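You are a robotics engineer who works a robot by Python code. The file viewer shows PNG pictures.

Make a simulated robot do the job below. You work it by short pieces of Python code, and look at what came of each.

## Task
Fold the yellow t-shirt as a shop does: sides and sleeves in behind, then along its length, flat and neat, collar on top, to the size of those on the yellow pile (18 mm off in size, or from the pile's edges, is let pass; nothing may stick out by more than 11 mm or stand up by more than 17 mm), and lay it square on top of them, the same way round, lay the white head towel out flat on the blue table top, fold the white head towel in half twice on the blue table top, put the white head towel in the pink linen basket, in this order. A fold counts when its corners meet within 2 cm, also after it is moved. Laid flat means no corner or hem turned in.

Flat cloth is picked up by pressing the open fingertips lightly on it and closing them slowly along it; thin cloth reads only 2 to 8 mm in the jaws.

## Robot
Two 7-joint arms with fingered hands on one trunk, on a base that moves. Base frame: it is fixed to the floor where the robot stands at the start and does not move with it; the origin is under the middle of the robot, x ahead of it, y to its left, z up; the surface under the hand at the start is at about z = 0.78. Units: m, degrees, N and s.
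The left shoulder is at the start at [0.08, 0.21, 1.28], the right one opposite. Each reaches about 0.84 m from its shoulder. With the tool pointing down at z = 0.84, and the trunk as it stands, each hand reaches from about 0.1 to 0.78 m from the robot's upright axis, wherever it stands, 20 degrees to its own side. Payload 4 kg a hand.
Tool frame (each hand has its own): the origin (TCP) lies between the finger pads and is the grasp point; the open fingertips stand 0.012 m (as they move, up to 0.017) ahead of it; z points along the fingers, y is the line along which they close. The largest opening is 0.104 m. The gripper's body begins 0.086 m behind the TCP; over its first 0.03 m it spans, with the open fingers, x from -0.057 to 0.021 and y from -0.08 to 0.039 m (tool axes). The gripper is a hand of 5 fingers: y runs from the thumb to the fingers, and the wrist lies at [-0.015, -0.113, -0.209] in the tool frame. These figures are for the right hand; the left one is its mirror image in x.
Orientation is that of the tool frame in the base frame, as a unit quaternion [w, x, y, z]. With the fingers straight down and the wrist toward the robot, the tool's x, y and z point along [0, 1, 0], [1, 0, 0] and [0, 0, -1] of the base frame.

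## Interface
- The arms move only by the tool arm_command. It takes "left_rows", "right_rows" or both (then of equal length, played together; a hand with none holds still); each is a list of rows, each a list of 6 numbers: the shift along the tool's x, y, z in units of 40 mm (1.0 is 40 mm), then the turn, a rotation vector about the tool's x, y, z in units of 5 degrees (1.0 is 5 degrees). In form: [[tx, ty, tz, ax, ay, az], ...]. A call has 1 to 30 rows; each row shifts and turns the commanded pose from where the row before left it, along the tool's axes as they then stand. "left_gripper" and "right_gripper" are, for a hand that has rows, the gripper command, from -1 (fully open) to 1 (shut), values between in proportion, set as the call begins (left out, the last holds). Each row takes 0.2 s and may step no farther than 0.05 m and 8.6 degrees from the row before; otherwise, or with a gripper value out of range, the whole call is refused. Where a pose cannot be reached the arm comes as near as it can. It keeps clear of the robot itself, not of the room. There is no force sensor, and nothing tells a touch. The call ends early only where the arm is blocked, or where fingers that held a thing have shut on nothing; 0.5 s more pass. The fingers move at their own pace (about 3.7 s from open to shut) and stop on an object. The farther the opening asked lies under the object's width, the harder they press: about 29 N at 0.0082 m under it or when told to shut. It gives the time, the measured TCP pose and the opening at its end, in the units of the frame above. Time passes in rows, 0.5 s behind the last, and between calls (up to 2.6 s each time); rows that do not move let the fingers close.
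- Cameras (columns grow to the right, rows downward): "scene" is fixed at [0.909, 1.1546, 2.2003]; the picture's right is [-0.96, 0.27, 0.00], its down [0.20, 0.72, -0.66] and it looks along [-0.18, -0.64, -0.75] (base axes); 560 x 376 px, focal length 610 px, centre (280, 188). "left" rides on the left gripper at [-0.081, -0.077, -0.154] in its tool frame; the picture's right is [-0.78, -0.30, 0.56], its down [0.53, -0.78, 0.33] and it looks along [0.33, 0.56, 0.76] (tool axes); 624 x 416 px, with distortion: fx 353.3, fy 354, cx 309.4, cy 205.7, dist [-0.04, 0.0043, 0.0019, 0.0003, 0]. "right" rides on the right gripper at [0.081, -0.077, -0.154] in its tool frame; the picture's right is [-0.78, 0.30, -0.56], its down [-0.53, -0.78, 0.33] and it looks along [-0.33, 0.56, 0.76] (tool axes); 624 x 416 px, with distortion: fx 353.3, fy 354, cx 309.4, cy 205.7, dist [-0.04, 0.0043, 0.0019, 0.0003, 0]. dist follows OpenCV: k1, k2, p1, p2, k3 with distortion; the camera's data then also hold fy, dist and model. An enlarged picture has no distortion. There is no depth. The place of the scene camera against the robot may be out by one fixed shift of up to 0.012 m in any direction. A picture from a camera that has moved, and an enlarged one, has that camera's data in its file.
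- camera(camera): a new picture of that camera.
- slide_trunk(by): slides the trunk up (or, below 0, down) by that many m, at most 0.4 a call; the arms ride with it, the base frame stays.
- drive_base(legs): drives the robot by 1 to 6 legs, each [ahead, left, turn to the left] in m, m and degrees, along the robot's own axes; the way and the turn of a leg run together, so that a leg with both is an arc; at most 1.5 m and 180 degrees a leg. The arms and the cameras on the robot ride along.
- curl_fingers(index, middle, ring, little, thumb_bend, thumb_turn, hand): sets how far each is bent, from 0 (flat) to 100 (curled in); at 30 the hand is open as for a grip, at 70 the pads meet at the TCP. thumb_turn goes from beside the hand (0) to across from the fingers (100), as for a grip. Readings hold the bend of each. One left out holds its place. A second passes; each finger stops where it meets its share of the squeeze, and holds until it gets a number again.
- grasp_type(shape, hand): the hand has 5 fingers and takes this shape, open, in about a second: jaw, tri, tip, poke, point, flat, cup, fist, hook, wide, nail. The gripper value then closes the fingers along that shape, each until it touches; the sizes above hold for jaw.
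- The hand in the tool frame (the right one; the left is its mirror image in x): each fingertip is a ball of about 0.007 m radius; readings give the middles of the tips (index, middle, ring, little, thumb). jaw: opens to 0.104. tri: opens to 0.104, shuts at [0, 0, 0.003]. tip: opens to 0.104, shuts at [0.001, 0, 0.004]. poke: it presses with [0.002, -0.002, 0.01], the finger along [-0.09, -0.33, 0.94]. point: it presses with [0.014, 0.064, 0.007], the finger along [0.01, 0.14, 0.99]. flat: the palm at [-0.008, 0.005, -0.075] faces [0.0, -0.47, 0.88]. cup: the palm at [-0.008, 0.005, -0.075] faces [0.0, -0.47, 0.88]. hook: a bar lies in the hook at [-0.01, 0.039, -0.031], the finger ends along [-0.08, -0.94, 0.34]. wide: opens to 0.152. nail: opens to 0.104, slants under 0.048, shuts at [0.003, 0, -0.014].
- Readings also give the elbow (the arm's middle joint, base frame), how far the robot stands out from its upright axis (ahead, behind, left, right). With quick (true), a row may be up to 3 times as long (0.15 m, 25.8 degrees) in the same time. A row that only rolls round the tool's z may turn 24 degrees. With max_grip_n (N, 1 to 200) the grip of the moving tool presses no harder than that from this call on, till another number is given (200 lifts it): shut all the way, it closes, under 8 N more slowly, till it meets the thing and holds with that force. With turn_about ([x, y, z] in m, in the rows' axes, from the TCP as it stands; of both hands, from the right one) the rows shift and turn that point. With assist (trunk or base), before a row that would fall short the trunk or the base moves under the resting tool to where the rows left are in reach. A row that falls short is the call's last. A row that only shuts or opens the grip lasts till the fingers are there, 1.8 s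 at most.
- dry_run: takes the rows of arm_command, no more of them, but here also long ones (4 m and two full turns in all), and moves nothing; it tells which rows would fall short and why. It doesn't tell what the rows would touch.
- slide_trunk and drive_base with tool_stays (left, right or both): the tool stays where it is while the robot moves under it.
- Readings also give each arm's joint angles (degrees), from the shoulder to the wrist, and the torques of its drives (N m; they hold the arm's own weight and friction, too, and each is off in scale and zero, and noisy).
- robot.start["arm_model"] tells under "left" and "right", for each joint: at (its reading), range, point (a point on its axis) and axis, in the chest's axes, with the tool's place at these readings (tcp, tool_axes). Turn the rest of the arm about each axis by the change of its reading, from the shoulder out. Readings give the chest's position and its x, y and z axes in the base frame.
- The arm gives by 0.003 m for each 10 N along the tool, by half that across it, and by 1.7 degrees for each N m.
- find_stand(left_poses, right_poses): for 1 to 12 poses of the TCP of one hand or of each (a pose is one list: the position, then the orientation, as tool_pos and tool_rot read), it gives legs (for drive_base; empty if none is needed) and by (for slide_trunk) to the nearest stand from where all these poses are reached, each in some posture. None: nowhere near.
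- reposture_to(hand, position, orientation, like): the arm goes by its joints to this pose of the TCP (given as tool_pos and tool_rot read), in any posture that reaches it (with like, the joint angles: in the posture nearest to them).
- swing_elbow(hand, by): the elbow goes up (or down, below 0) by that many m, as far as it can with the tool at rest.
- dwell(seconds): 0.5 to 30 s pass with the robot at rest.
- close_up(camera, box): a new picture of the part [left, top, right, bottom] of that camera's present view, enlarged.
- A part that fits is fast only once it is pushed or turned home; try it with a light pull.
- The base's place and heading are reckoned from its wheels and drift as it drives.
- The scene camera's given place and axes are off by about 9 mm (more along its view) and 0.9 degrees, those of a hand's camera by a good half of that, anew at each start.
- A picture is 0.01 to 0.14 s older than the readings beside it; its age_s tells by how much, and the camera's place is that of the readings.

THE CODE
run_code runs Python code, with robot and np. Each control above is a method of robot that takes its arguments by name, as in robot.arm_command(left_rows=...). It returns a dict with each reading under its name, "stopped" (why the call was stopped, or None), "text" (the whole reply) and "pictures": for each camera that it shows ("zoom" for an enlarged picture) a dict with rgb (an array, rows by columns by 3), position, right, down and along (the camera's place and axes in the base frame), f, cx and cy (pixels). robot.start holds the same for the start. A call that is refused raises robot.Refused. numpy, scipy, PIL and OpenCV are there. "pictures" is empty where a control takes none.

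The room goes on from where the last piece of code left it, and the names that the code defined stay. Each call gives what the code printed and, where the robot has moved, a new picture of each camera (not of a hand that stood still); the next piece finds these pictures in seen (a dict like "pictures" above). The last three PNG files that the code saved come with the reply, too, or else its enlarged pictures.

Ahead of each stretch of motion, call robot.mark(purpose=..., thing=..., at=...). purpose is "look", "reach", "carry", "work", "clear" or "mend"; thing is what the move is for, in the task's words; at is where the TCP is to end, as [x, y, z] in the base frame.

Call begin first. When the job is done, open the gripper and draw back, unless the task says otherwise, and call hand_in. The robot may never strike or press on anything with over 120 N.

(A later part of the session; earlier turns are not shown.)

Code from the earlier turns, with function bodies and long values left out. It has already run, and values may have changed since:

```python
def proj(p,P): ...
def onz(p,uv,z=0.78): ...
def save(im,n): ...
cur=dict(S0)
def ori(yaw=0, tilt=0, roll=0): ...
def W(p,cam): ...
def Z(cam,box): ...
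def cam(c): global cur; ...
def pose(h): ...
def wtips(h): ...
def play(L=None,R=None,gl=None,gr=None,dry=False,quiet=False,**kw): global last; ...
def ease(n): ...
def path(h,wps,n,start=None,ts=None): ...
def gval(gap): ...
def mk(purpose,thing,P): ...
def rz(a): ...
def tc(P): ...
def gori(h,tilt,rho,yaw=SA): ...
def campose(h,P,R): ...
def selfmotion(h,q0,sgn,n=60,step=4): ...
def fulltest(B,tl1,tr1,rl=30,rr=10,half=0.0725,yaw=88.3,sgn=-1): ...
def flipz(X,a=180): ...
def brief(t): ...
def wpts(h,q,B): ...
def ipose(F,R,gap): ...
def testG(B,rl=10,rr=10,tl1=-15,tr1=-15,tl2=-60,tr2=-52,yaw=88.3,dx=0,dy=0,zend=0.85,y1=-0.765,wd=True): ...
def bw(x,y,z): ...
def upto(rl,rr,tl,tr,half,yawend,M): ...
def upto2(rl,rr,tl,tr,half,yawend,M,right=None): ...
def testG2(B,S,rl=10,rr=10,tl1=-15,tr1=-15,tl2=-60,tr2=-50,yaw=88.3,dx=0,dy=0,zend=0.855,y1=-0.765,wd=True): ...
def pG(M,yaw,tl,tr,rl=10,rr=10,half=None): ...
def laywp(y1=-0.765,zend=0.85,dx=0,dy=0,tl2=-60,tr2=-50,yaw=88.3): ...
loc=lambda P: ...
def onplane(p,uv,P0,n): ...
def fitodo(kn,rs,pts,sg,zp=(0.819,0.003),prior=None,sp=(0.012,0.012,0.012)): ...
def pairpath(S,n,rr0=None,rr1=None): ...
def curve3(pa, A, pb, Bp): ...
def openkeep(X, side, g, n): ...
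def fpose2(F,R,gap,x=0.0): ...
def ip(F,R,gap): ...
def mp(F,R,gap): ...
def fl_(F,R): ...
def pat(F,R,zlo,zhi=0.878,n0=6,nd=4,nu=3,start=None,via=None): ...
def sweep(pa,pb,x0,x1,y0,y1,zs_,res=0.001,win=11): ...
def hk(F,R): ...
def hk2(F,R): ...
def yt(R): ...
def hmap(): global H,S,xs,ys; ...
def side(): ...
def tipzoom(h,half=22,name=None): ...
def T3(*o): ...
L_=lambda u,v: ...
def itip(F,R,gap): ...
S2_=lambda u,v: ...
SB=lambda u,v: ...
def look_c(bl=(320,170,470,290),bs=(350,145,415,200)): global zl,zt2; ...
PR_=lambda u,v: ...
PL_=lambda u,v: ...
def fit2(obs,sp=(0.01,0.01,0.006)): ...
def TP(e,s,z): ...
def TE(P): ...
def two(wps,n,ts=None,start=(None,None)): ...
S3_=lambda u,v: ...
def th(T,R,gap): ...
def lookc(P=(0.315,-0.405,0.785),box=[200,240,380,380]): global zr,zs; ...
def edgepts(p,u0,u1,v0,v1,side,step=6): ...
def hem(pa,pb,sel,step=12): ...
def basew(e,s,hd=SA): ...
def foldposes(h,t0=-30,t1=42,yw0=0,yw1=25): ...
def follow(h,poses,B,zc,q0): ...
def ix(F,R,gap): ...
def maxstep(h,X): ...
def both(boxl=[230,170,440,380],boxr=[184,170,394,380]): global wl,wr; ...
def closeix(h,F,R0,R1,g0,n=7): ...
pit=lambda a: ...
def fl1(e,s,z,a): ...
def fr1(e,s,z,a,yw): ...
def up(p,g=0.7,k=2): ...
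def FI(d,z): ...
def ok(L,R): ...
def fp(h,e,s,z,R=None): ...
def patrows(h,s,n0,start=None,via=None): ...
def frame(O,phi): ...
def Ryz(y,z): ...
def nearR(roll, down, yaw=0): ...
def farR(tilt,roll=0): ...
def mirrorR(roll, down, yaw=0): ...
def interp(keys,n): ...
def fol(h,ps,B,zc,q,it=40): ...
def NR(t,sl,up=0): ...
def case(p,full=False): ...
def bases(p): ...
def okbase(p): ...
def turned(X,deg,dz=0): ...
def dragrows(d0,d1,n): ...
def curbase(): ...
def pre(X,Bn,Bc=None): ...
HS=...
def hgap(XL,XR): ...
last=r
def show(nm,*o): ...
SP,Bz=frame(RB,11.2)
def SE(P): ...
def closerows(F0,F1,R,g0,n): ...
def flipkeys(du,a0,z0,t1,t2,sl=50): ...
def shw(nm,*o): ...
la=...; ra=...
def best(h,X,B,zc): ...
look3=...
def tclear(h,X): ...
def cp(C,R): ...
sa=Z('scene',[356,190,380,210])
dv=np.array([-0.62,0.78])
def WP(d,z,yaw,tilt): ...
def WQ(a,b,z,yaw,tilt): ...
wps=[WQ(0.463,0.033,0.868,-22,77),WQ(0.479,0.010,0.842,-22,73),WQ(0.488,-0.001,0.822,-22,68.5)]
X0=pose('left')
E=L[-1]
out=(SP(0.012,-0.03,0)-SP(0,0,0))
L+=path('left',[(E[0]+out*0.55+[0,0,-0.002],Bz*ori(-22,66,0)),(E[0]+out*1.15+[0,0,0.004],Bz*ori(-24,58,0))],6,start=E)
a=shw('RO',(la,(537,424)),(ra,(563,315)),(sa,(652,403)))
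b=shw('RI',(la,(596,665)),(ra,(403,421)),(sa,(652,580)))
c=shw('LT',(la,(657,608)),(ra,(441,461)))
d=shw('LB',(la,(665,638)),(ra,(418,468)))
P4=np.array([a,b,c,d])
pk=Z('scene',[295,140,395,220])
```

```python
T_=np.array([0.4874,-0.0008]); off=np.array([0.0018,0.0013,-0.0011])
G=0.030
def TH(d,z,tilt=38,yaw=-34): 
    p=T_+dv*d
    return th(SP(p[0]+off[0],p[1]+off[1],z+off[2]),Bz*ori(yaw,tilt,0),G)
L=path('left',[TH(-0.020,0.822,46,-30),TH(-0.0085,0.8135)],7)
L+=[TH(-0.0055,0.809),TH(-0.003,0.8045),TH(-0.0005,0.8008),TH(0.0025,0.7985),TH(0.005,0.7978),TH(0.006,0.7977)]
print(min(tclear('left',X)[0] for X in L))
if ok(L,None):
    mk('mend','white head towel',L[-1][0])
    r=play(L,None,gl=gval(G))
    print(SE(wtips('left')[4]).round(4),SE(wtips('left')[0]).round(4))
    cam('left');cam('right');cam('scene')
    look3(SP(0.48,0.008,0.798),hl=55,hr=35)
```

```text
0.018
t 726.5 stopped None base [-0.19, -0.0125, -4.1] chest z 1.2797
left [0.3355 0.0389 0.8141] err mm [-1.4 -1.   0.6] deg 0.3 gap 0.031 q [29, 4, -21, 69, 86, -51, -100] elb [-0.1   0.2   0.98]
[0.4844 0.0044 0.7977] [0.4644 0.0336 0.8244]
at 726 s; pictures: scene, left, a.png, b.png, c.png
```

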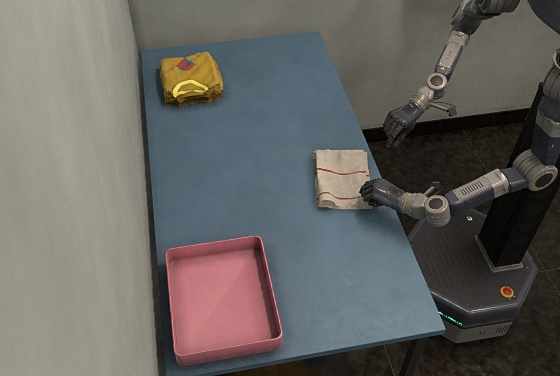

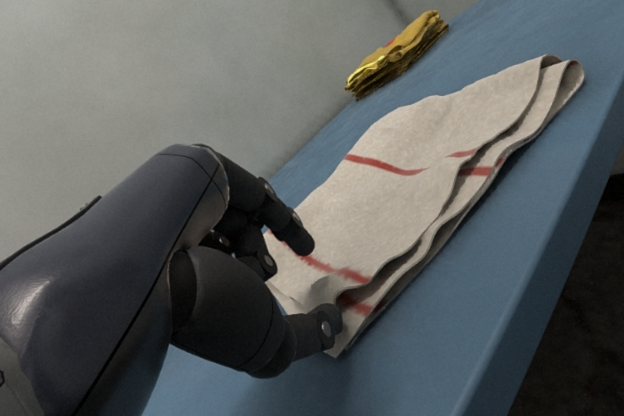

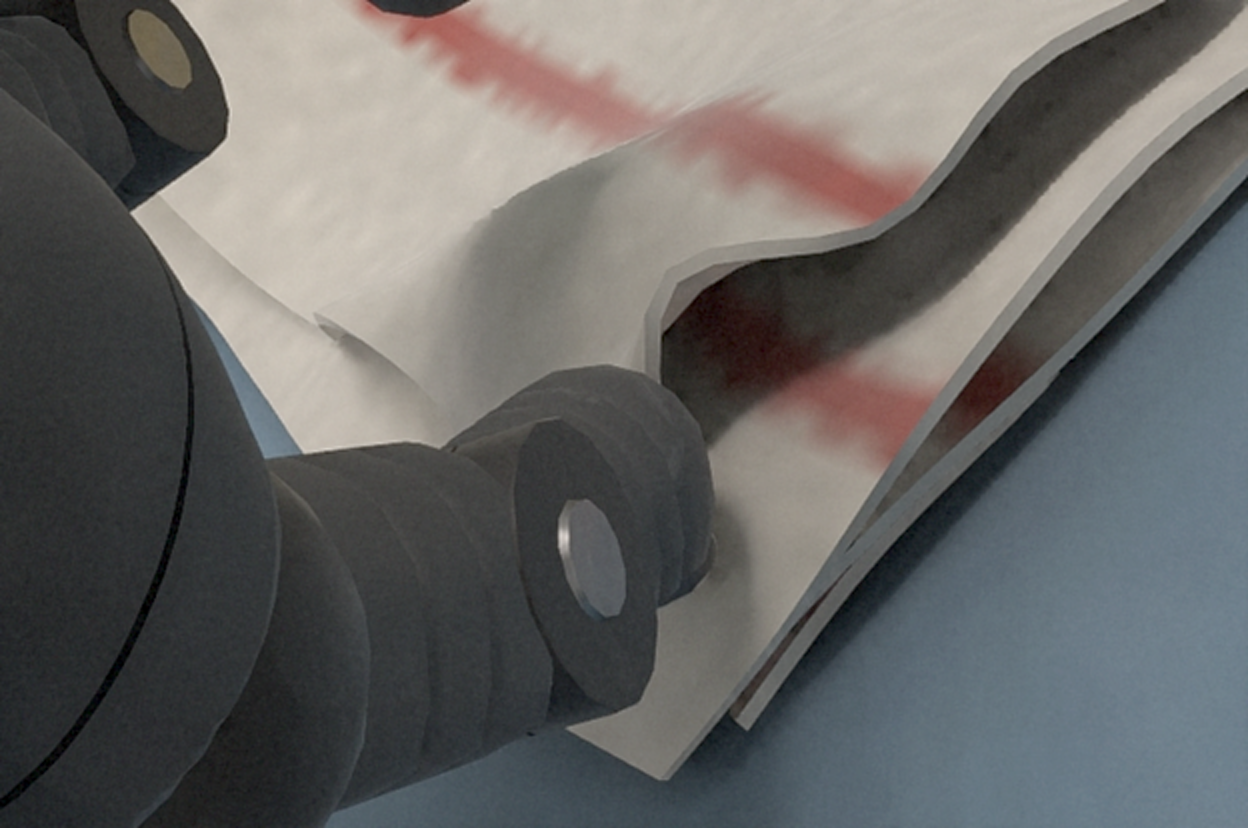

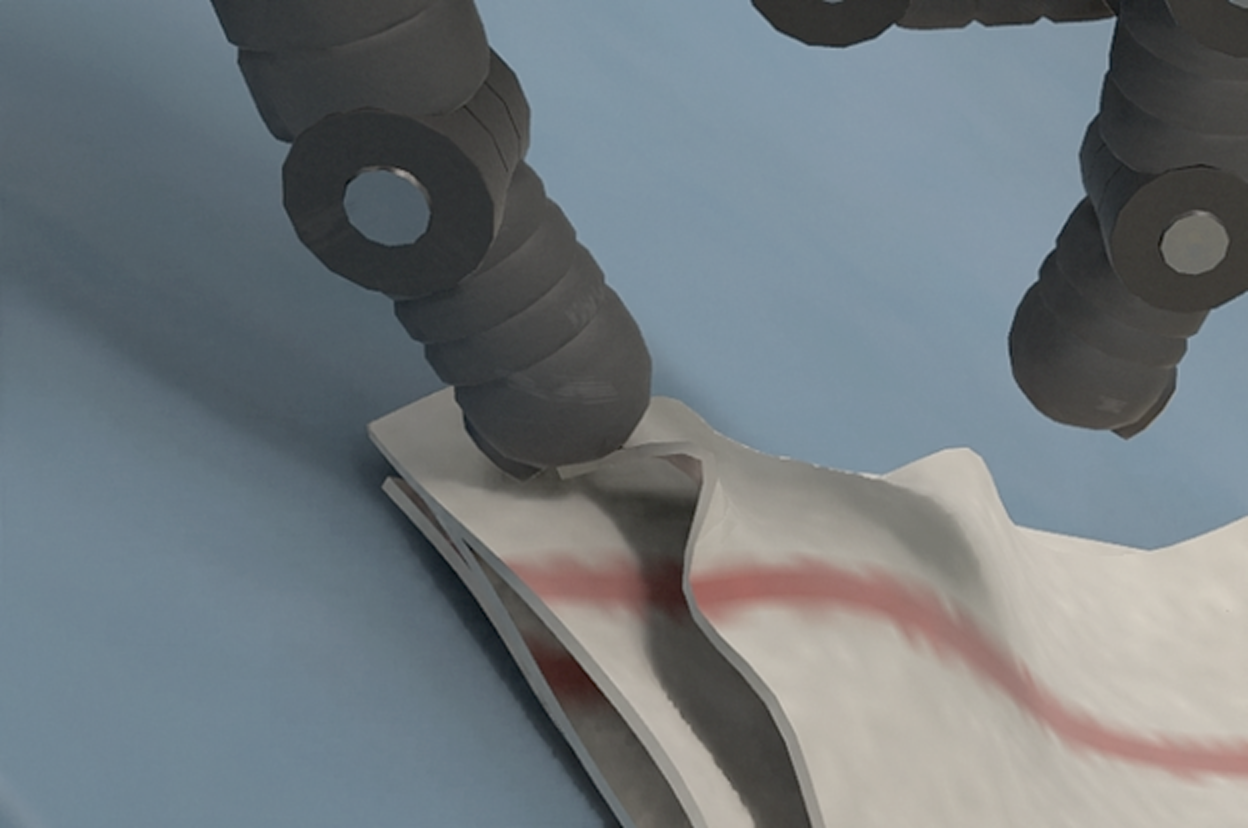

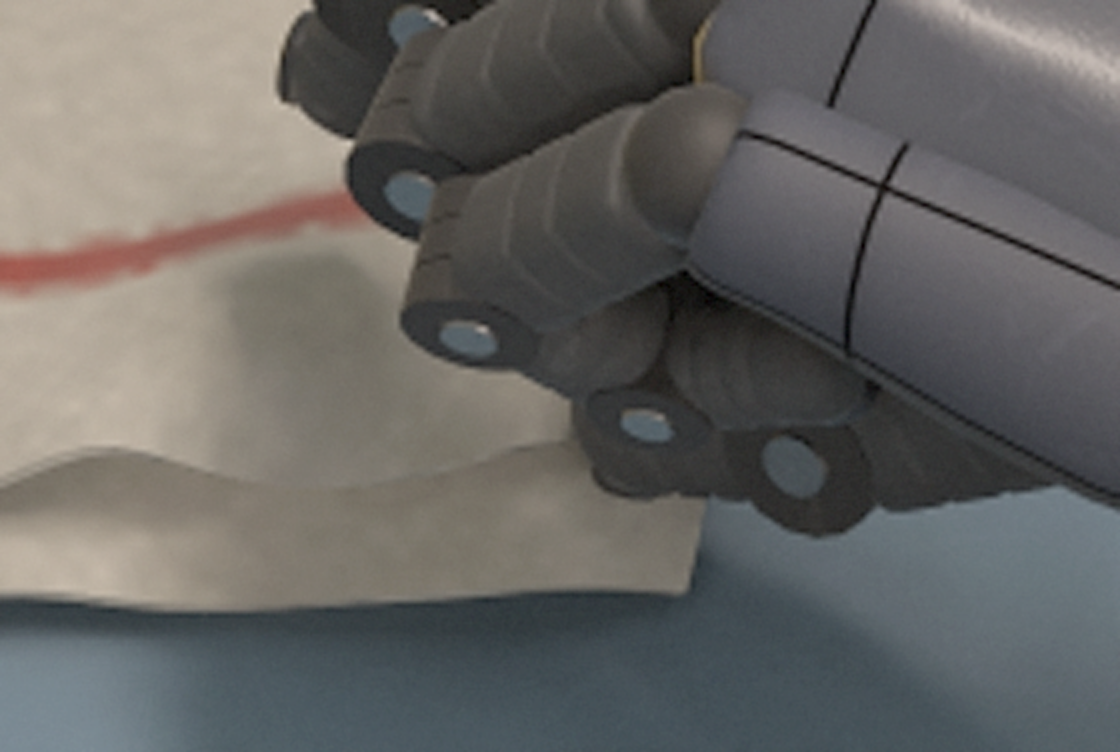

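```python
s1=shw('side1',(la,(668,275)),(ra,(703,452)))
s2=shw('side2',(la,(885,228)),(ra,(688,590)))
for z in (0.788,0.790,0.792): print(z,SE(onz(ra,np.array((560,472))/2,z)).round(4), np.linalg.norm(onz(ra,np.array((560,472))/2,z)-s1).round(4))
```

```text
side1 [0.4712 0.0067 0.8028] [0.7 0.7]
side2 [0.4588 0.0005 0.7968] [0.4 0.4]
0.788 [0.4856 0.0093 0.788 ] 0.0208
0.79 [0.4825 0.006  0.79  ] 0.0171
0.792 [0.4795 0.0027 0.792 ] 0.0142
at 726 s; pictures: none, as the robot has not moved
```

```python
L=[TH(0.004,0.7982),TH(0.0,0.7995),TH(-0.005,0.803),TH(-0.011,0.811),TH(-0.016,0.820,40),TH(-0.018,0.826,42),TH(-0.018,0.828,42)]
if ok(L,None):
    mk('clear','white head towel',L[-1][0])
    r=play(L,None)
    cam('left');cam('right');cam('scene')
    look3(SP(0.48,0.005,0.795),hl=55,hr=35)
```

```text
t 728.2 stopped None base [-0.19, -0.0125, -4.1] chest z 1.2797
left [0.3209 0.059  0.8459] err mm [-0.9 -1.   1. ] deg 0.3 gap 0.031 q [33, 0, -18, 76, 86, -58, -100] elb [-0.11  0.19  0.98]
at 728 s; pictures: scene, left, a.png, b.png, c.png
```

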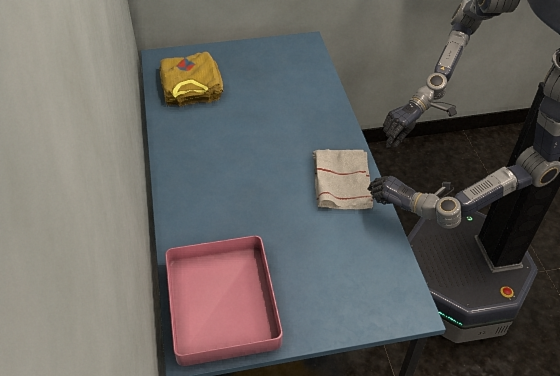

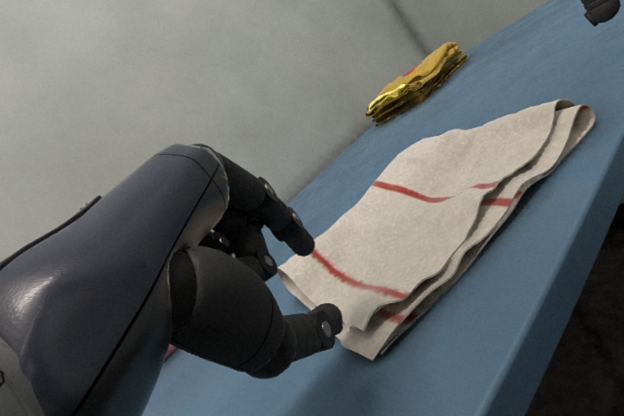

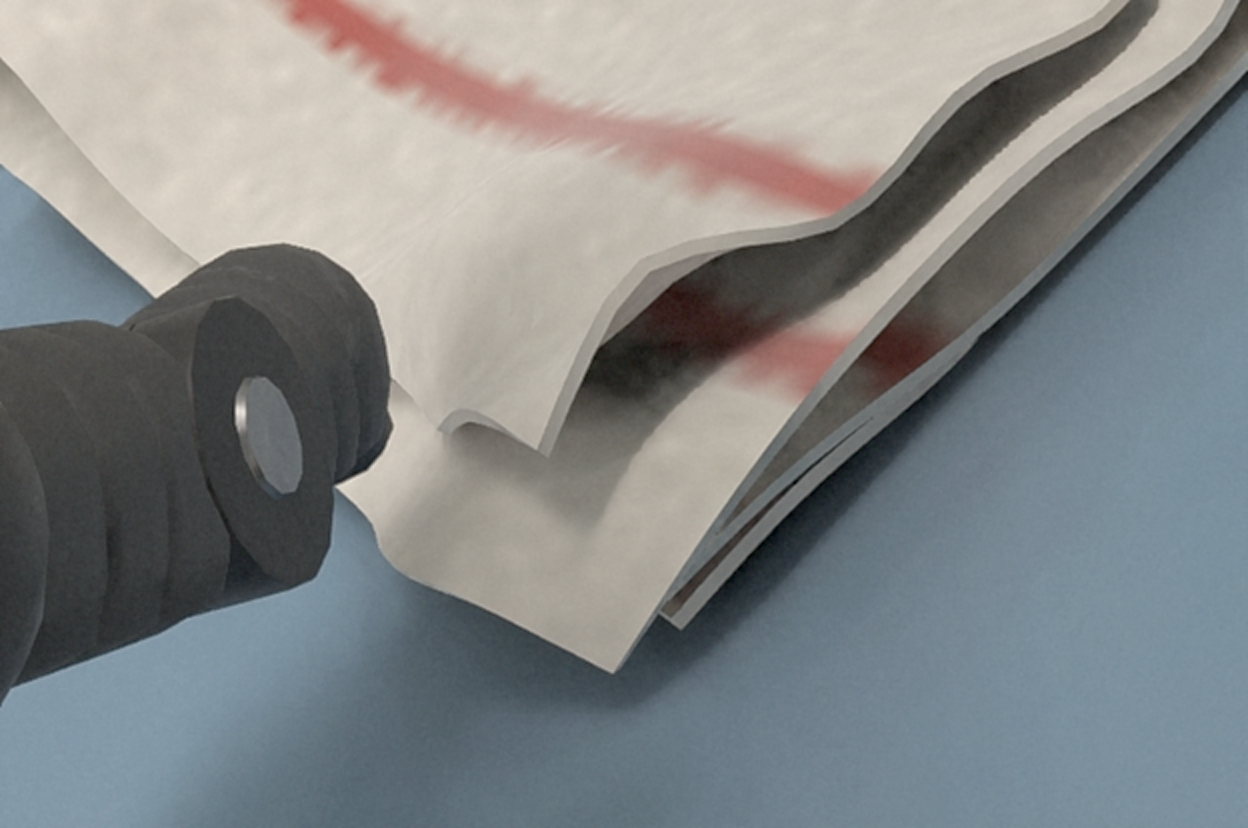

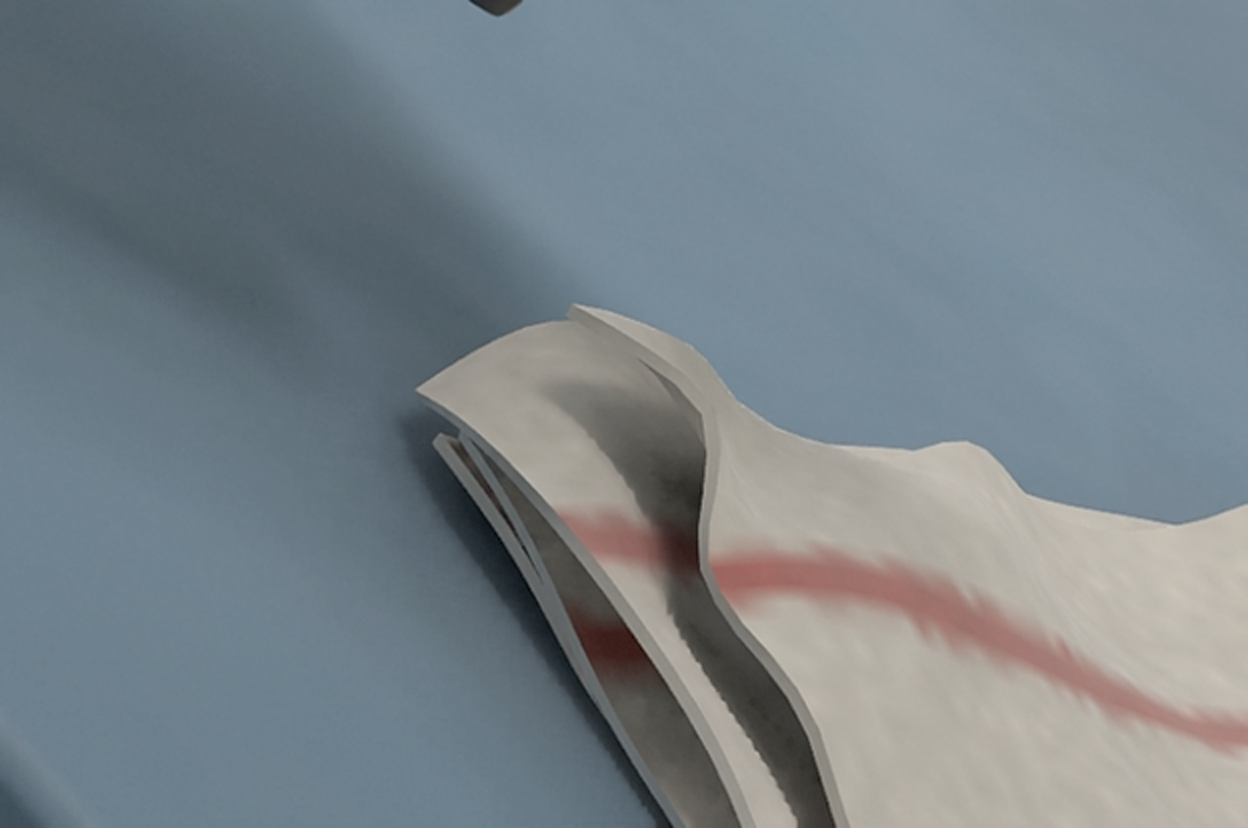

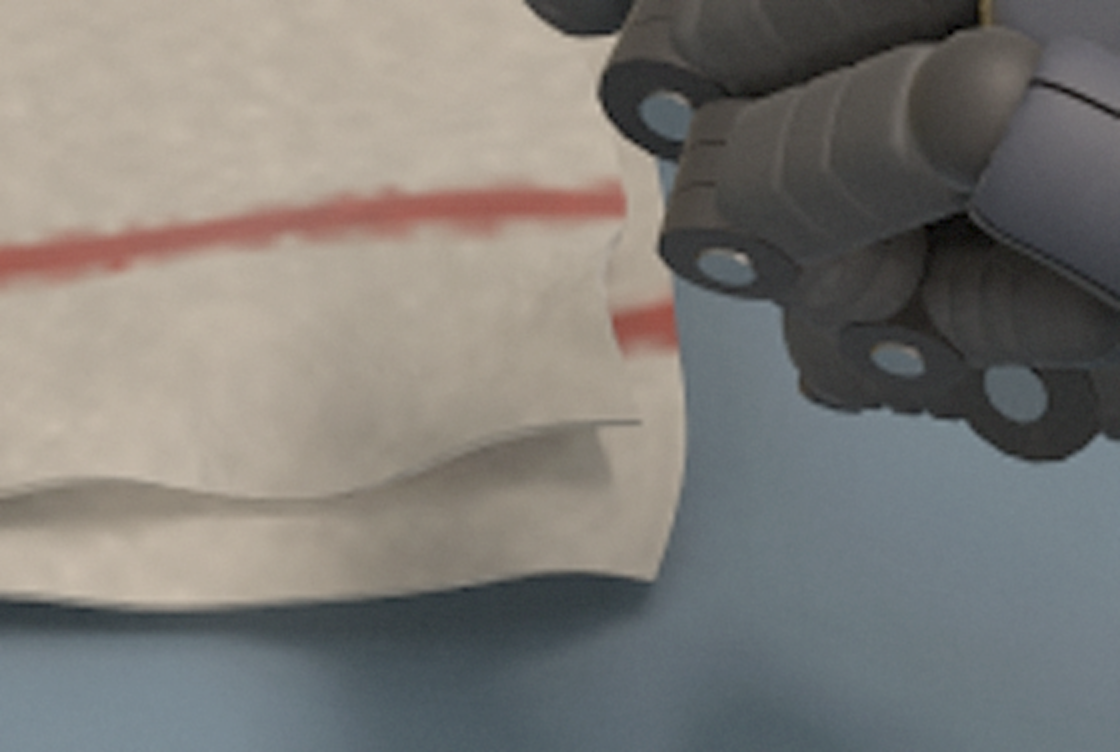

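```python
a=shw('RO',(la,(544,453)),(ra,(571,310)),(sa,(641,422)))
b=shw('RI',(la,(615,672)),(ra,(417,391)),(sa,(654,580)))
c=shw('LT',(la,(668,608)),(ra,(460,432)))
d=shw('LB',(la,(682,627)),(ra,(437,438)))
P4=np.array([a,b,c,d]); print((np.linalg.norm(P4[:,None]-P4[None],axis=2)*1000).round(1)); print((np.linalg.norm(P4[:,None,:2]-P4[None,:,:2],axis=2)*1000).round(1))
shw('RO side bend',(la,(645,270)),(ra,(707,412)))
```

```text
RO [0.4875 0.     0.8002] [0.4 0.4 0. ]
RI [ 0.4946 -0.0023  0.7846] [0.4 0.4 0. ]
LT [ 0.4883 -0.0023  0.7852] [0.1 0.1]
LB [ 0.4886 -0.0037  0.7841] [0.2 0.2]
[[ 0.  17.3 15.2 16.5]
 [17.3  0.   6.3  6.2]
 [15.2  6.3  0.   1.8]
 [16.5  6.2  1.8  0. ]]
[[0.  7.4 2.4 3.8]
 [7.4 0.  6.3 6.2]
 [2.4 6.3 0.  1.4]
 [3.8 6.2 1.4 0. ]]
RO side bend [0.4718 0.003  0.803 ] [0.4 0.4]
at 728 s; pictures: none, as the robot has not moved
```

```python
pk=Z('scene',[295,140,395,220]); save(up(pk,0.65),'c.png')
u=proj(W(cur['left'],'left'),SP(0.27,0.0,0.79)); print(u)
lb=Z('left',[min(624-135,u[0]-75),u[1]-45,min(624,u[0]+60),u[1]+45]); save(up(lb,0.65),'a.png')
save(up(W(cur['right'],'right'),0.65),'b.png')
```

```text
[574.83985761 122.95827443]
at 728 s; pictures: c.png, a.png, b.png
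```

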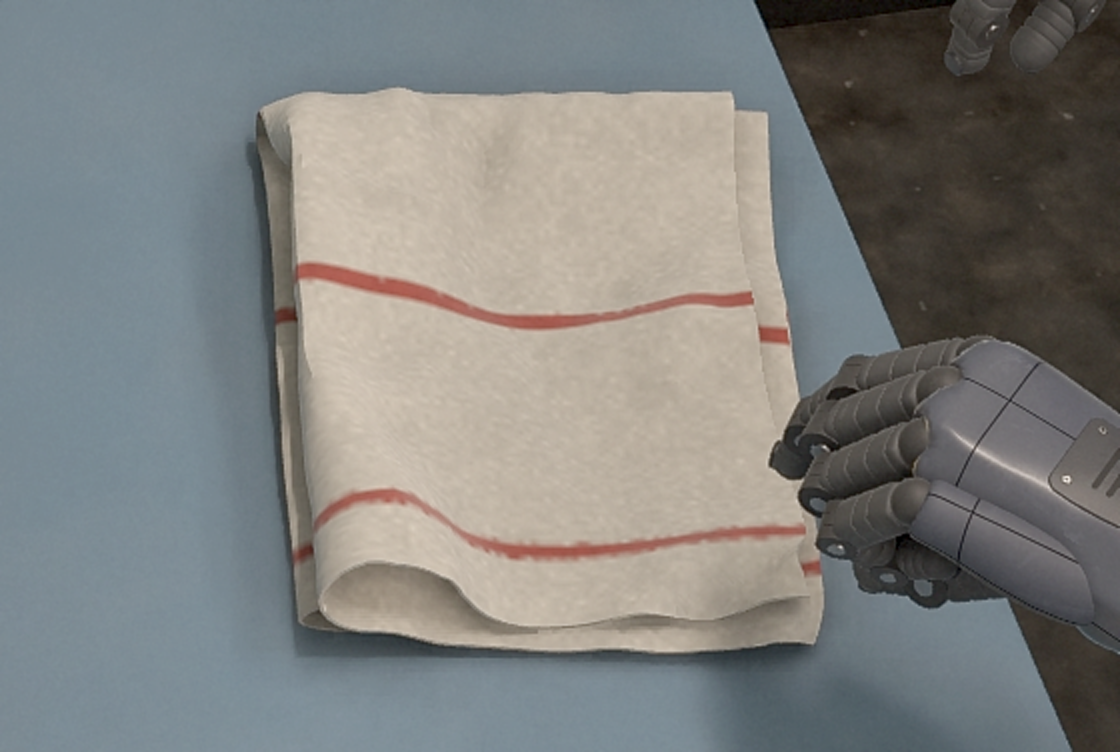

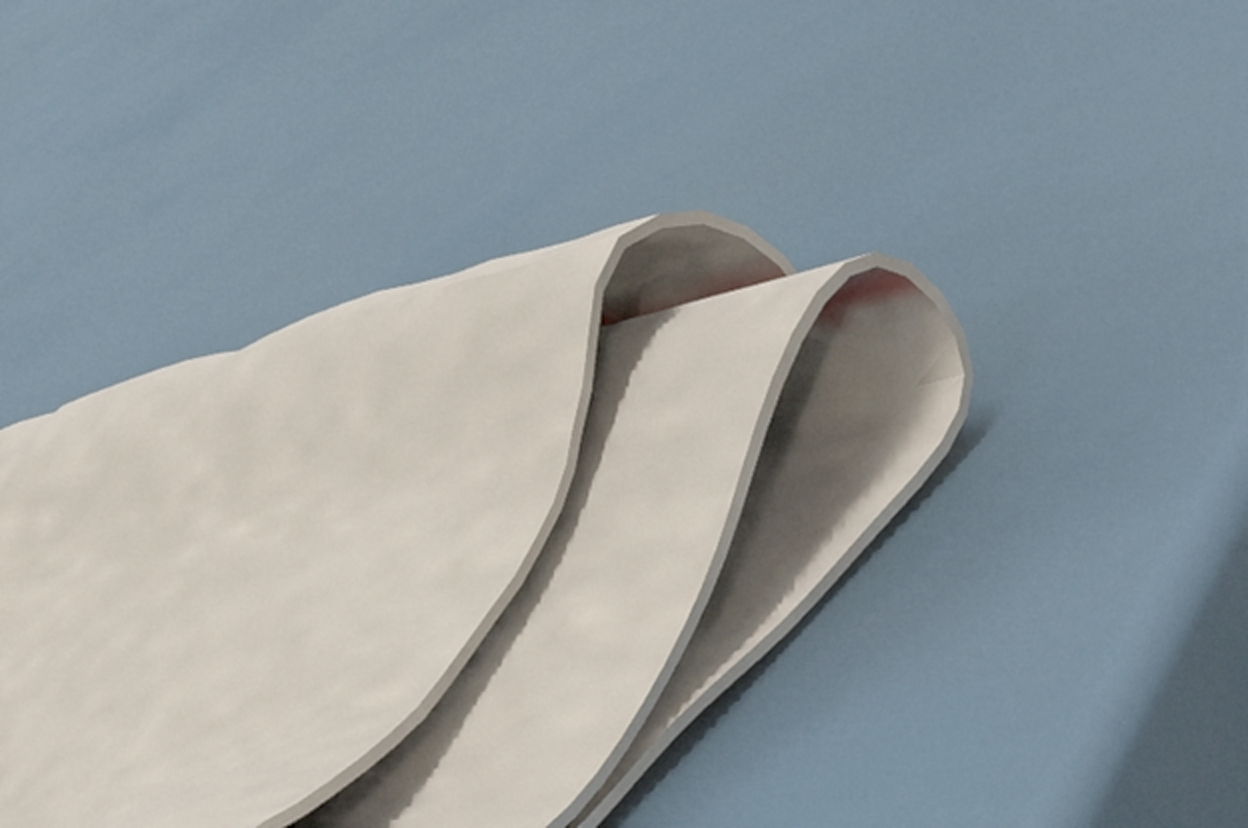

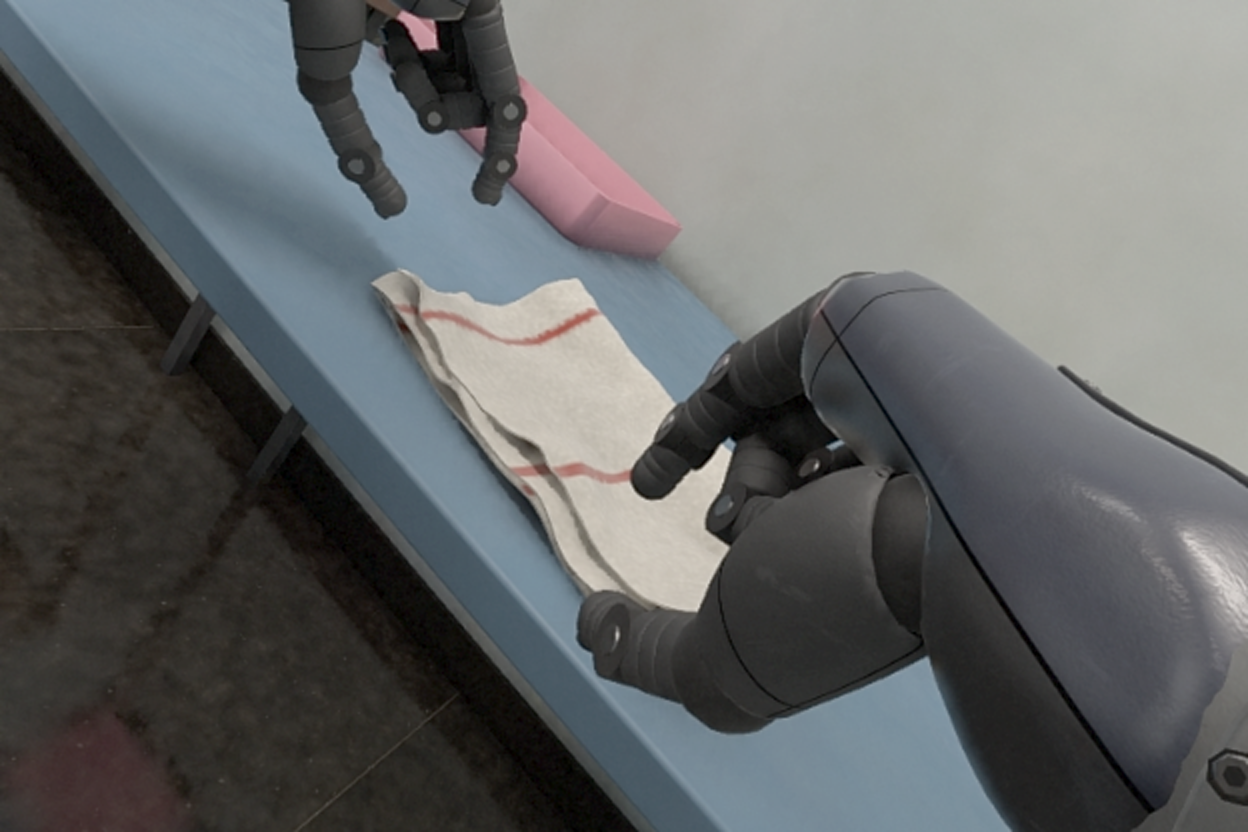

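```python
o=shw('outer end',(lb,(735,220)),(pk,(733,93))); i_=shw('inner end',(lb,(915,270)),(pk,(767,112)))
print(TE(o),TE(i_),TE(SP(0.4886,-0.0037,0.784)))
for nm,uv,z in(('far R low',(258,115),0.79),('far L low',(300,625),0.787),('RO stripe side',(753,298),0.797),('RI stripe side',(789,336),0.79)):
    P=onz(pk,np.array(uv)/2,z); print(nm,SE(P).round(4),np.round(TE(P),4))
print(yt(Bz*ori(0,30)))
```

```text
outer end [0.2575 0.0041 0.8036] [0.1 0.1]
inner end [ 0.2599 -0.0083  0.7963] [0.3 0.3]
[0.03118589 0.00335543 0.8036    ] [0.01947978 0.00816965 0.7963    ] [0.06839445 0.23161927 0.784     ]
far R low [0.2557 0.1701 0.79  ] [ 0.1936 -0.0306  0.79  ]
far L low [0.4892 0.1648 0.787 ] [0.2338 0.1994 0.787 ]
RO stripe side [0.3506 0.0052 0.797 ] [0.0503 0.0945 0.797 ]
RI stripe side [ 0.3618 -0.0068  0.79  ] [0.0407 0.1078 0.79  ]
(np.float64(-14.6), np.float64(30.0), array([-0., -0.,  0.]))
at 728 s; pictures: none, as the robot has not moved
```

```python
Cw=SP(0.373,0.0,0); ang=9.2
ce=TE(Cw); print(ce)
Cn=TP(-0.029,0.120,0)
def mv(P,f): return Cw+(Cn-Cw)*f+rz(ang*f).apply(np.array(P)-Cw)
GD=0.026; ZP=0.7925
def press(h,a,z,f=0,b=0.080):
    R_=rz(ang*f)*gori(h,1,15,yaw=-14.6); M=mv(SP(a,b,z),f)
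    return (M-R_.apply([0,0,0.0035])+[0.0012,0.0012,-0.0007],R_)
AL,AR=0.455,0.292
B=curbase(); zc=last['chest position'][2] if 'chest position' in last else 1.28
print([k for k in last if 'chest' in k or 'joint' in k])
def scoop(h,a,e=-0.016,z=0.786,tilt=78,rho=14):
    s=TE(mv(SP(a,0,0),1))[1]
    return (TP(e,s,z),gori(h,tilt,rho))
S={}
for h,a,ag in(('left',AL,0.452),('right',AR,0.282)):
    X=path(h,[press(h,a,0.835),press(h,a,0.81),press(h,a,ZP)],14)
    X+=[press(h,a,ZP,f) for f in ease(10)]
    s=TE(mv(SP(ag,0,0),1))[1]
    X2=path(h,[press(h,a,0.825,1),(TP(-0.035,s,0.835),gori(h,40,14)),scoop(h,ag,-0.072,0.80,68),scoop(h,ag,-0.066)],16,start=X[-1])
    X2+=[scoop(h,ag)]
    S[h]=X+X2
    ms,qs=fol(h,S[h],B,1.28,last[h+'_joint_angles'] if h+'_joint_angles' in last else last[h+'_joints'])
    print(h,[round(float(m[0])) for m in ms],qs[-1].round()); print([float(tclear(h,x)[0]) for x in X2])
print([round(hgap(a,b),3) for a,b in zip(S['left'],S['right'])])
```

```text
[0.04957049 0.11750219 0.        ]
['left_joint angles', 'left_joint torques', 'right_joint angles', 'right_joint torques', "left joints allow a turn about the tool's z of", 'chest position', 'chest axes']
Traceback (most recent call last):
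  File "code402", line 23, in <module>
    ms,qs=fol(h,S[h],B,1.28,last[h+'_joint_angles'] if h+'_joint_angles' in last else last[h+'_joints'])
                                                                                      ~~~~^^^^^^^^^^^^^
KeyError: 'left_joints'
at 728 s; pictures: none, as the robot has not moved
```

```python
S={}
for h,a,ag in(('left',AL,0.452),('right',AR,0.282)):
    X=path(h,[press(h,a,0.835),press(h,a,0.81),press(h,a,ZP)],14)
    X+=[press(h,a,ZP,f) for f in ease(10)]
    s=TE(mv(SP(ag,0,0),1))[1]
    X2=path(h,[press(h,a,0.825,1),(TP(-0.035,s,0.835),gori(h,40,14)),scoop(h,ag,-0.072,0.80,68),scoop(h,ag,-0.066)],16,start=X[-1])
    X2+=[scoop(h,ag)]
    S[h]=X+X2
    for zc in(1.28,1.21):
        ms,qs=fol(h,S[h],B,zc,last[h+'_joint angles'])
        print(h,zc,[round(float(m[0])) for m in ms],qs[-1].round())
    print([float(tclear(h,x)[0]) for x in X2])
print([round(float(hgap(a,b)),3) for a,b in zip(S['left'],S['right'])])
print(HS.round(3))
```

```text
left 1.28 [60, 64, 68, 70, 70, 70, 71, 72, 68, 65, 62, 65, 62, 60, 62, 64, 67, 68, 67, 67, 67, 65, 63, 62, 59, 56, 55, 53, 50, 49, 43, 38, 35, 35, 37, 40, 44, 37, 28, 22, 21] [  4.   2. -41.  23.  24.  92.  -6.]
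left 1.21 [58, 58, 58, 58, 58, 59, 60, 61, 57, 53, 50, 53, 56, 57, 57, 56, 56, 55, 55, 54, 54, 53, 52, 50, 48, 46, 44, 42, 39, 36, 35, 35, 31, 29, 30, 32, 35, 39, 43, 38, 42] [ -4. -13. -15.  56.   5.  73.  -4.]
[0.019, 0.035, 0.038, 0.039, 0.04, 0.04, 0.041, 0.047, 0.054, 0.059, 0.062, 0.064, 0.065, 0.063, 0.059, 0.056, 0.006]
right 1.28 [32, 33, 31, 34, 41, 47, 52, 55, 57, 58, 59, 60, 60, 61, 61, 61, 60, 60, 60, 60, 60, 60, 60, 60, 58, 56, 54, 52, 50, 49, 44, 38, 32, 31, 32, 36, 41, 35, 28, 22, 21] [ 27.   2. -58.  23.  17.  91.  -3.]
right 1.21 [31, 32, 34, 36, 39, 42, 45, 48, 51, 51, 49, 50, 53, 55, 55, 55, 55, 54, 54, 53, 52, 51, 50, 49, 48, 45, 44, 41, 38, 36, 35, 36, 30, 25, 25, 28, 31, 35, 39, 37, 41] [ 25. -16. -24.  56. -17.  74.   9.]
[0.018, 0.035, 0.038, 0.039, 0.04, 0.04, 0.042, 0.048, 0.054, 0.059, 0.062, 0.064, 0.065, 0.063, 0.059, 0.056, 0.006]
[0.183, 0.176, 0.168, 0.146, 0.123, 0.101, 0.081, 0.063, 0.048, 0.037, 0.029, 0.028, 0.028, 0.028, 0.028, 0.028, 0.028, 0.028, 0.028, 0.028, 0.028, 0.028, 0.028, 0.028, 0.028, 0.028, 0.028, 0.027, 0.027, 0.027, 0.027, 0.027, 0.027, 0.028, 0.027, 0.027, 0.027, 0.027, 0.027, 0.027, 0.027]
[[ 0.081 -0.077 -0.154  0.03 ]
 [-0.018 -0.02  -0.1    0.045]
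 [-0.02   0.025 -0.05   0.032]
 [-0.015 -0.113 -0.209  0.055]
 [-0.015 -0.075 -0.15   0.04 ]
 [ 0.     0.    -0.015  0.02 ]]
at 728 s; pictures: none, as the robot has not moved
```

```python
L=S['left'][:14]; R=S['right'][:14]
print([round(float(min((x[0]+x[1].apply([0,s_*0.021,0.0035]))[2] for s_ in(-1,1))),3) for x in L])
if ok(L,R):
    mk('reach','white head towel',L[-1][0])
    r=play(L,R,gl=gval(GD),gr=gval(GD))
    for h in('left','right'): print(h,SE(wtips(h)[4]).round(4),SE(wtips(h)[0]).round(4))
    cam('left');cam('right');cam('scene')
    save(up(Z('left',[220,170,520,370]),0.65),'a.png'); save(up(Z('right',[104,170,404,370]),0.65),'b.png')
    pk=Z('scene',[295,140,415,220]); save(up(pk,0.65),'c.png')
```

```text
[0.829, 0.829, 0.83, 0.831, 0.831, 0.832, 0.833, 0.834, 0.834, 0.834, 0.833, 0.815, 0.801, 0.791]
t 731.7 stopped None base [-0.1899, -0.0126, -4.1] chest z 1.2798
left [0.3909 0.0055 0.7961] err mm [-1.6 -0.1  0.9] deg 0.3 gap 0.025 q [9, 22, -26, 65, 22, -47, 3] elb [0.   0.21 1.  ]
right [ 0.3503 -0.1555  0.7957] err mm [-0.6 -1.6  0.5] deg 0.2 gap 0.0257 q [-64, 25, 77, 77, -10, -45, 0] elb [-0.08 -0.11  1.01]
left [0.4557 0.0591 0.7928] [0.4557 0.0997 0.7927]
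right [0.2916 0.0599 0.792 ] [0.2914 0.1008 0.7927]
at 732 s; pictures: scene, right, left, a.png, b.png, c.png
```

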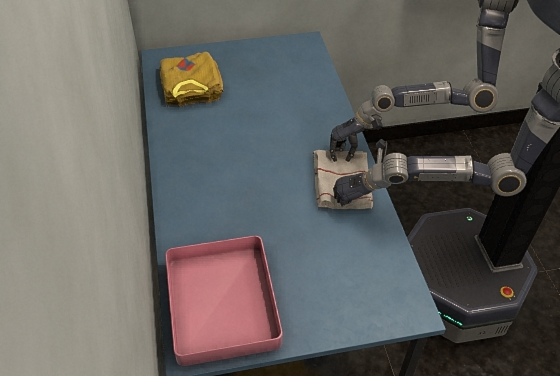

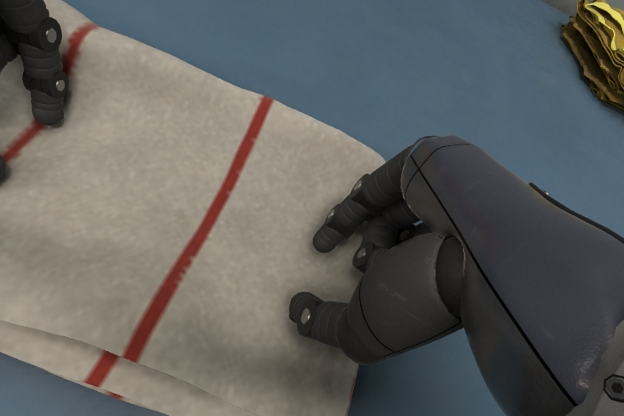

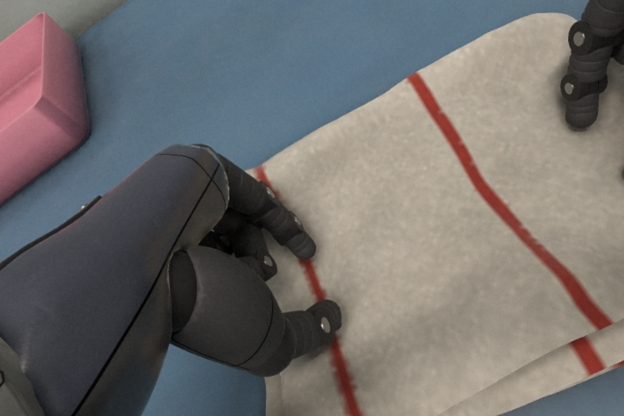

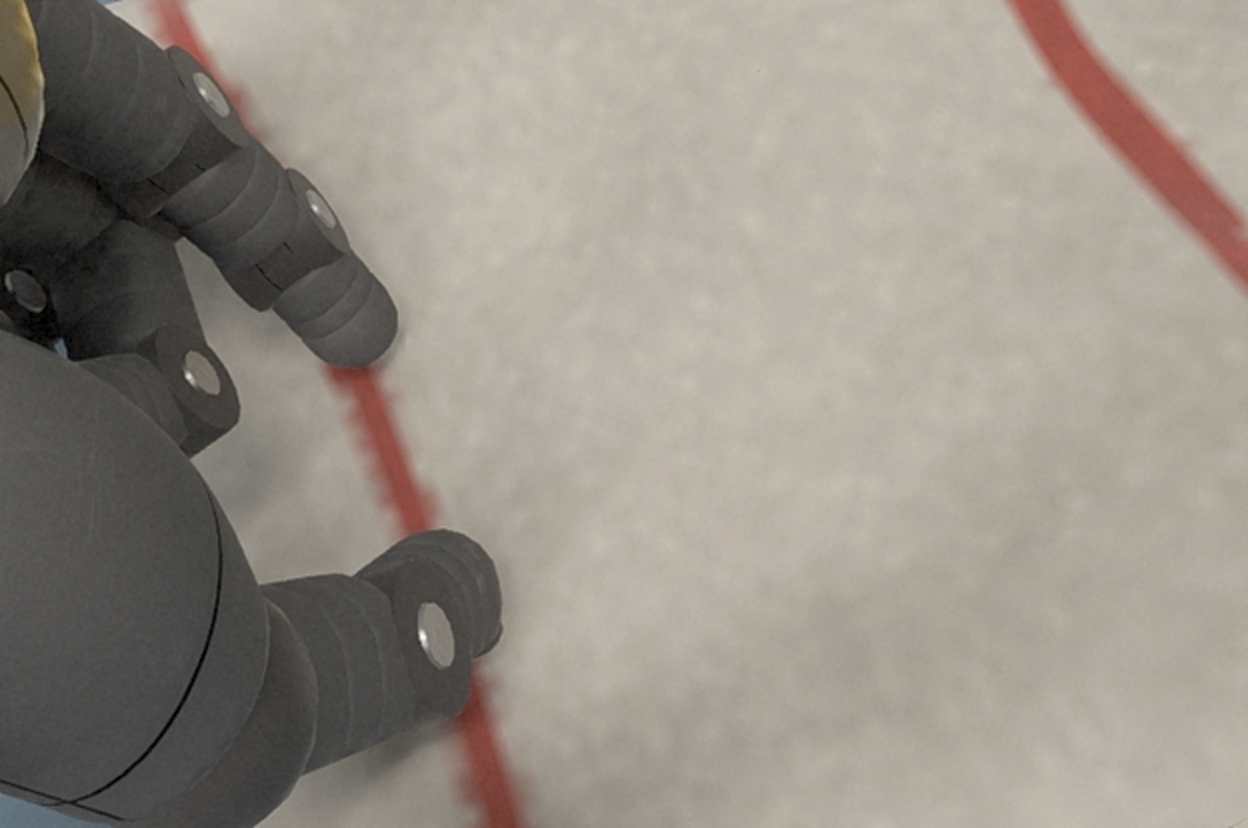

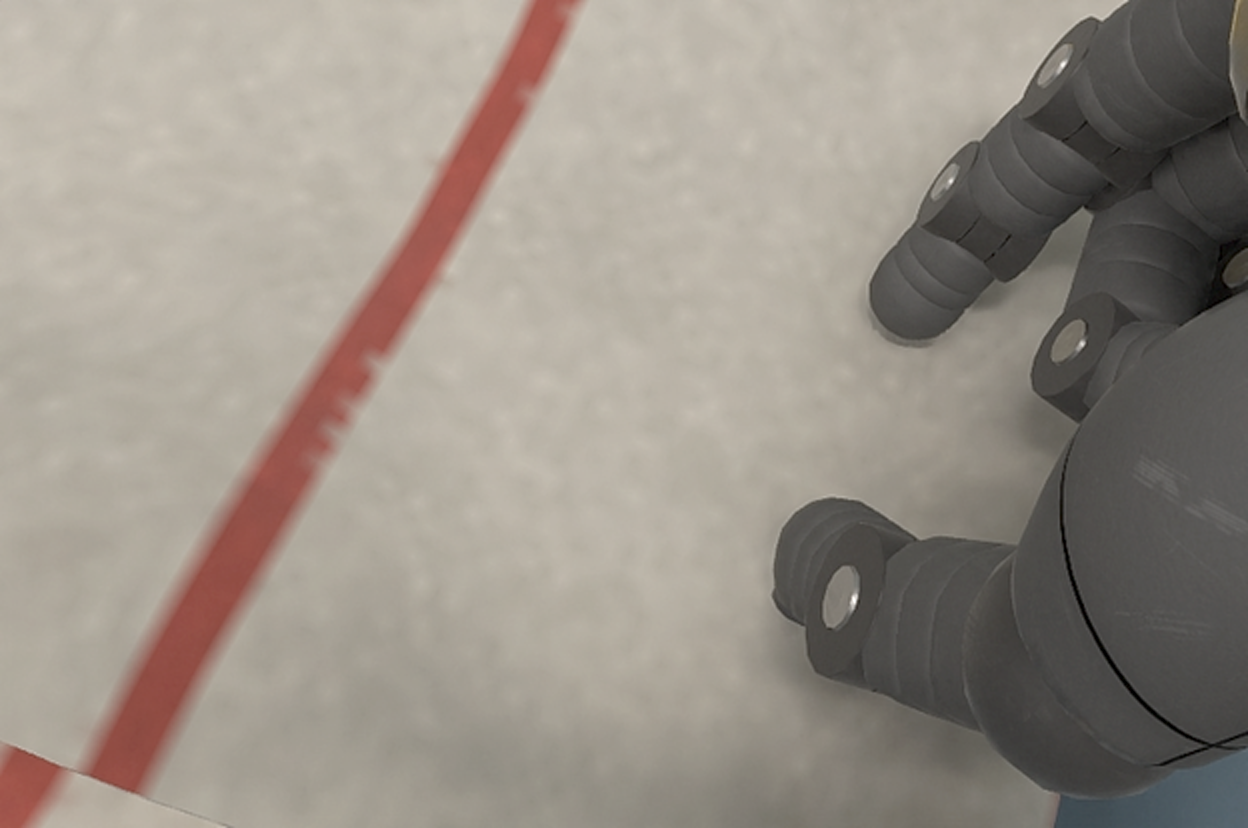

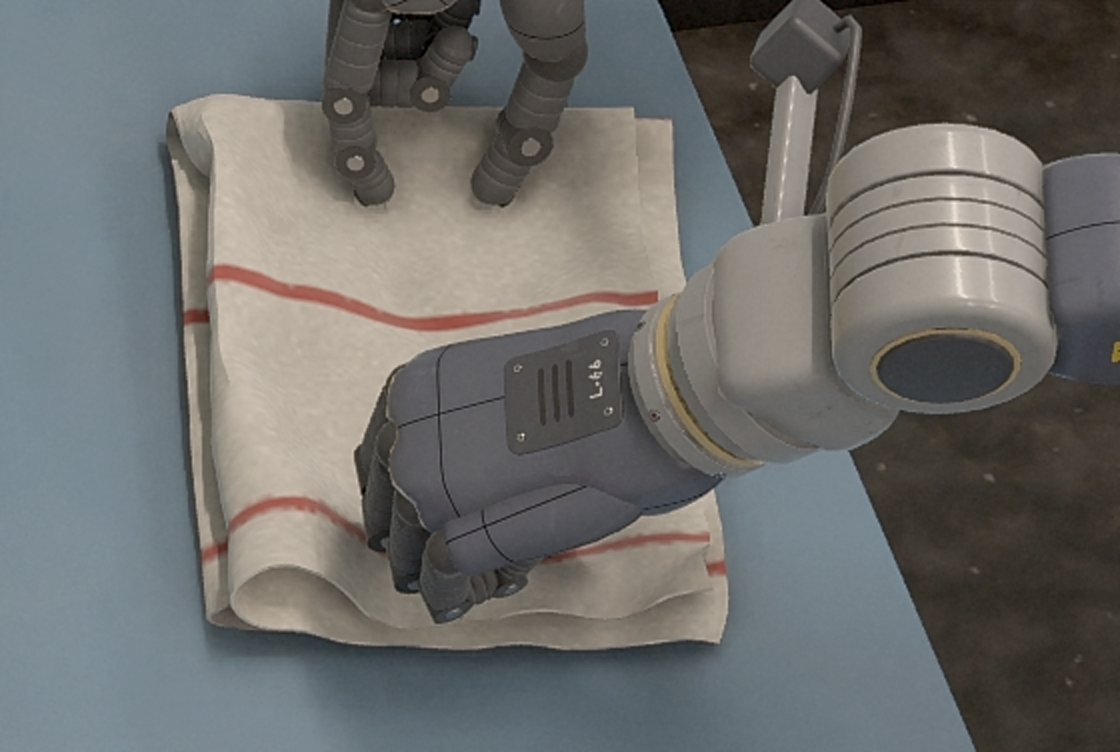

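```python
pk0=pk
ZP=0.7903
fs=[0,0,0.04,0.12,0.2]
L=[press('left',AL,ZP,f) for f in fs]; R=[press('right',AR,ZP,f) for f in fs]
mk('carry','white head towel',press('left',AL,ZP,1)[0])
r=play(L,R)
for h in('left','right'): print(h,SE(wtips(h)[4]).round(4),SE(wtips(h)[0]).round(4))
cam('left');cam('right');cam('scene')
pk=Z('scene',[295,140,415,220]); save(up(pk,0.65),'c.png')
```

```text
t 733.2 stopped None base [-0.1899, -0.0125, -4.1] chest z 1.2793
left [0.3743 0.0101 0.7951] err mm [-0.5 -0.1  2.1] deg 0.4 gap 0.0245 q [10, 18, -25, 70, 19, -47, 6] elb [-0.02  0.21  0.99]
right [ 0.3394 -0.1525  0.7948] err mm [ 1.  -1.9  1.8] deg 0.5 gap 0.0281 q [-68, 23, 79, 79, -7, -46, -1] elb [-0.09 -0.12  1.  ]
left [0.4562 0.0427 0.7921] [0.4566 0.0825 0.7918]
right [0.2908 0.0488 0.791 ] [0.2922 0.0895 0.7919]
at 733 s; pictures: scene, right, left, c.png
```

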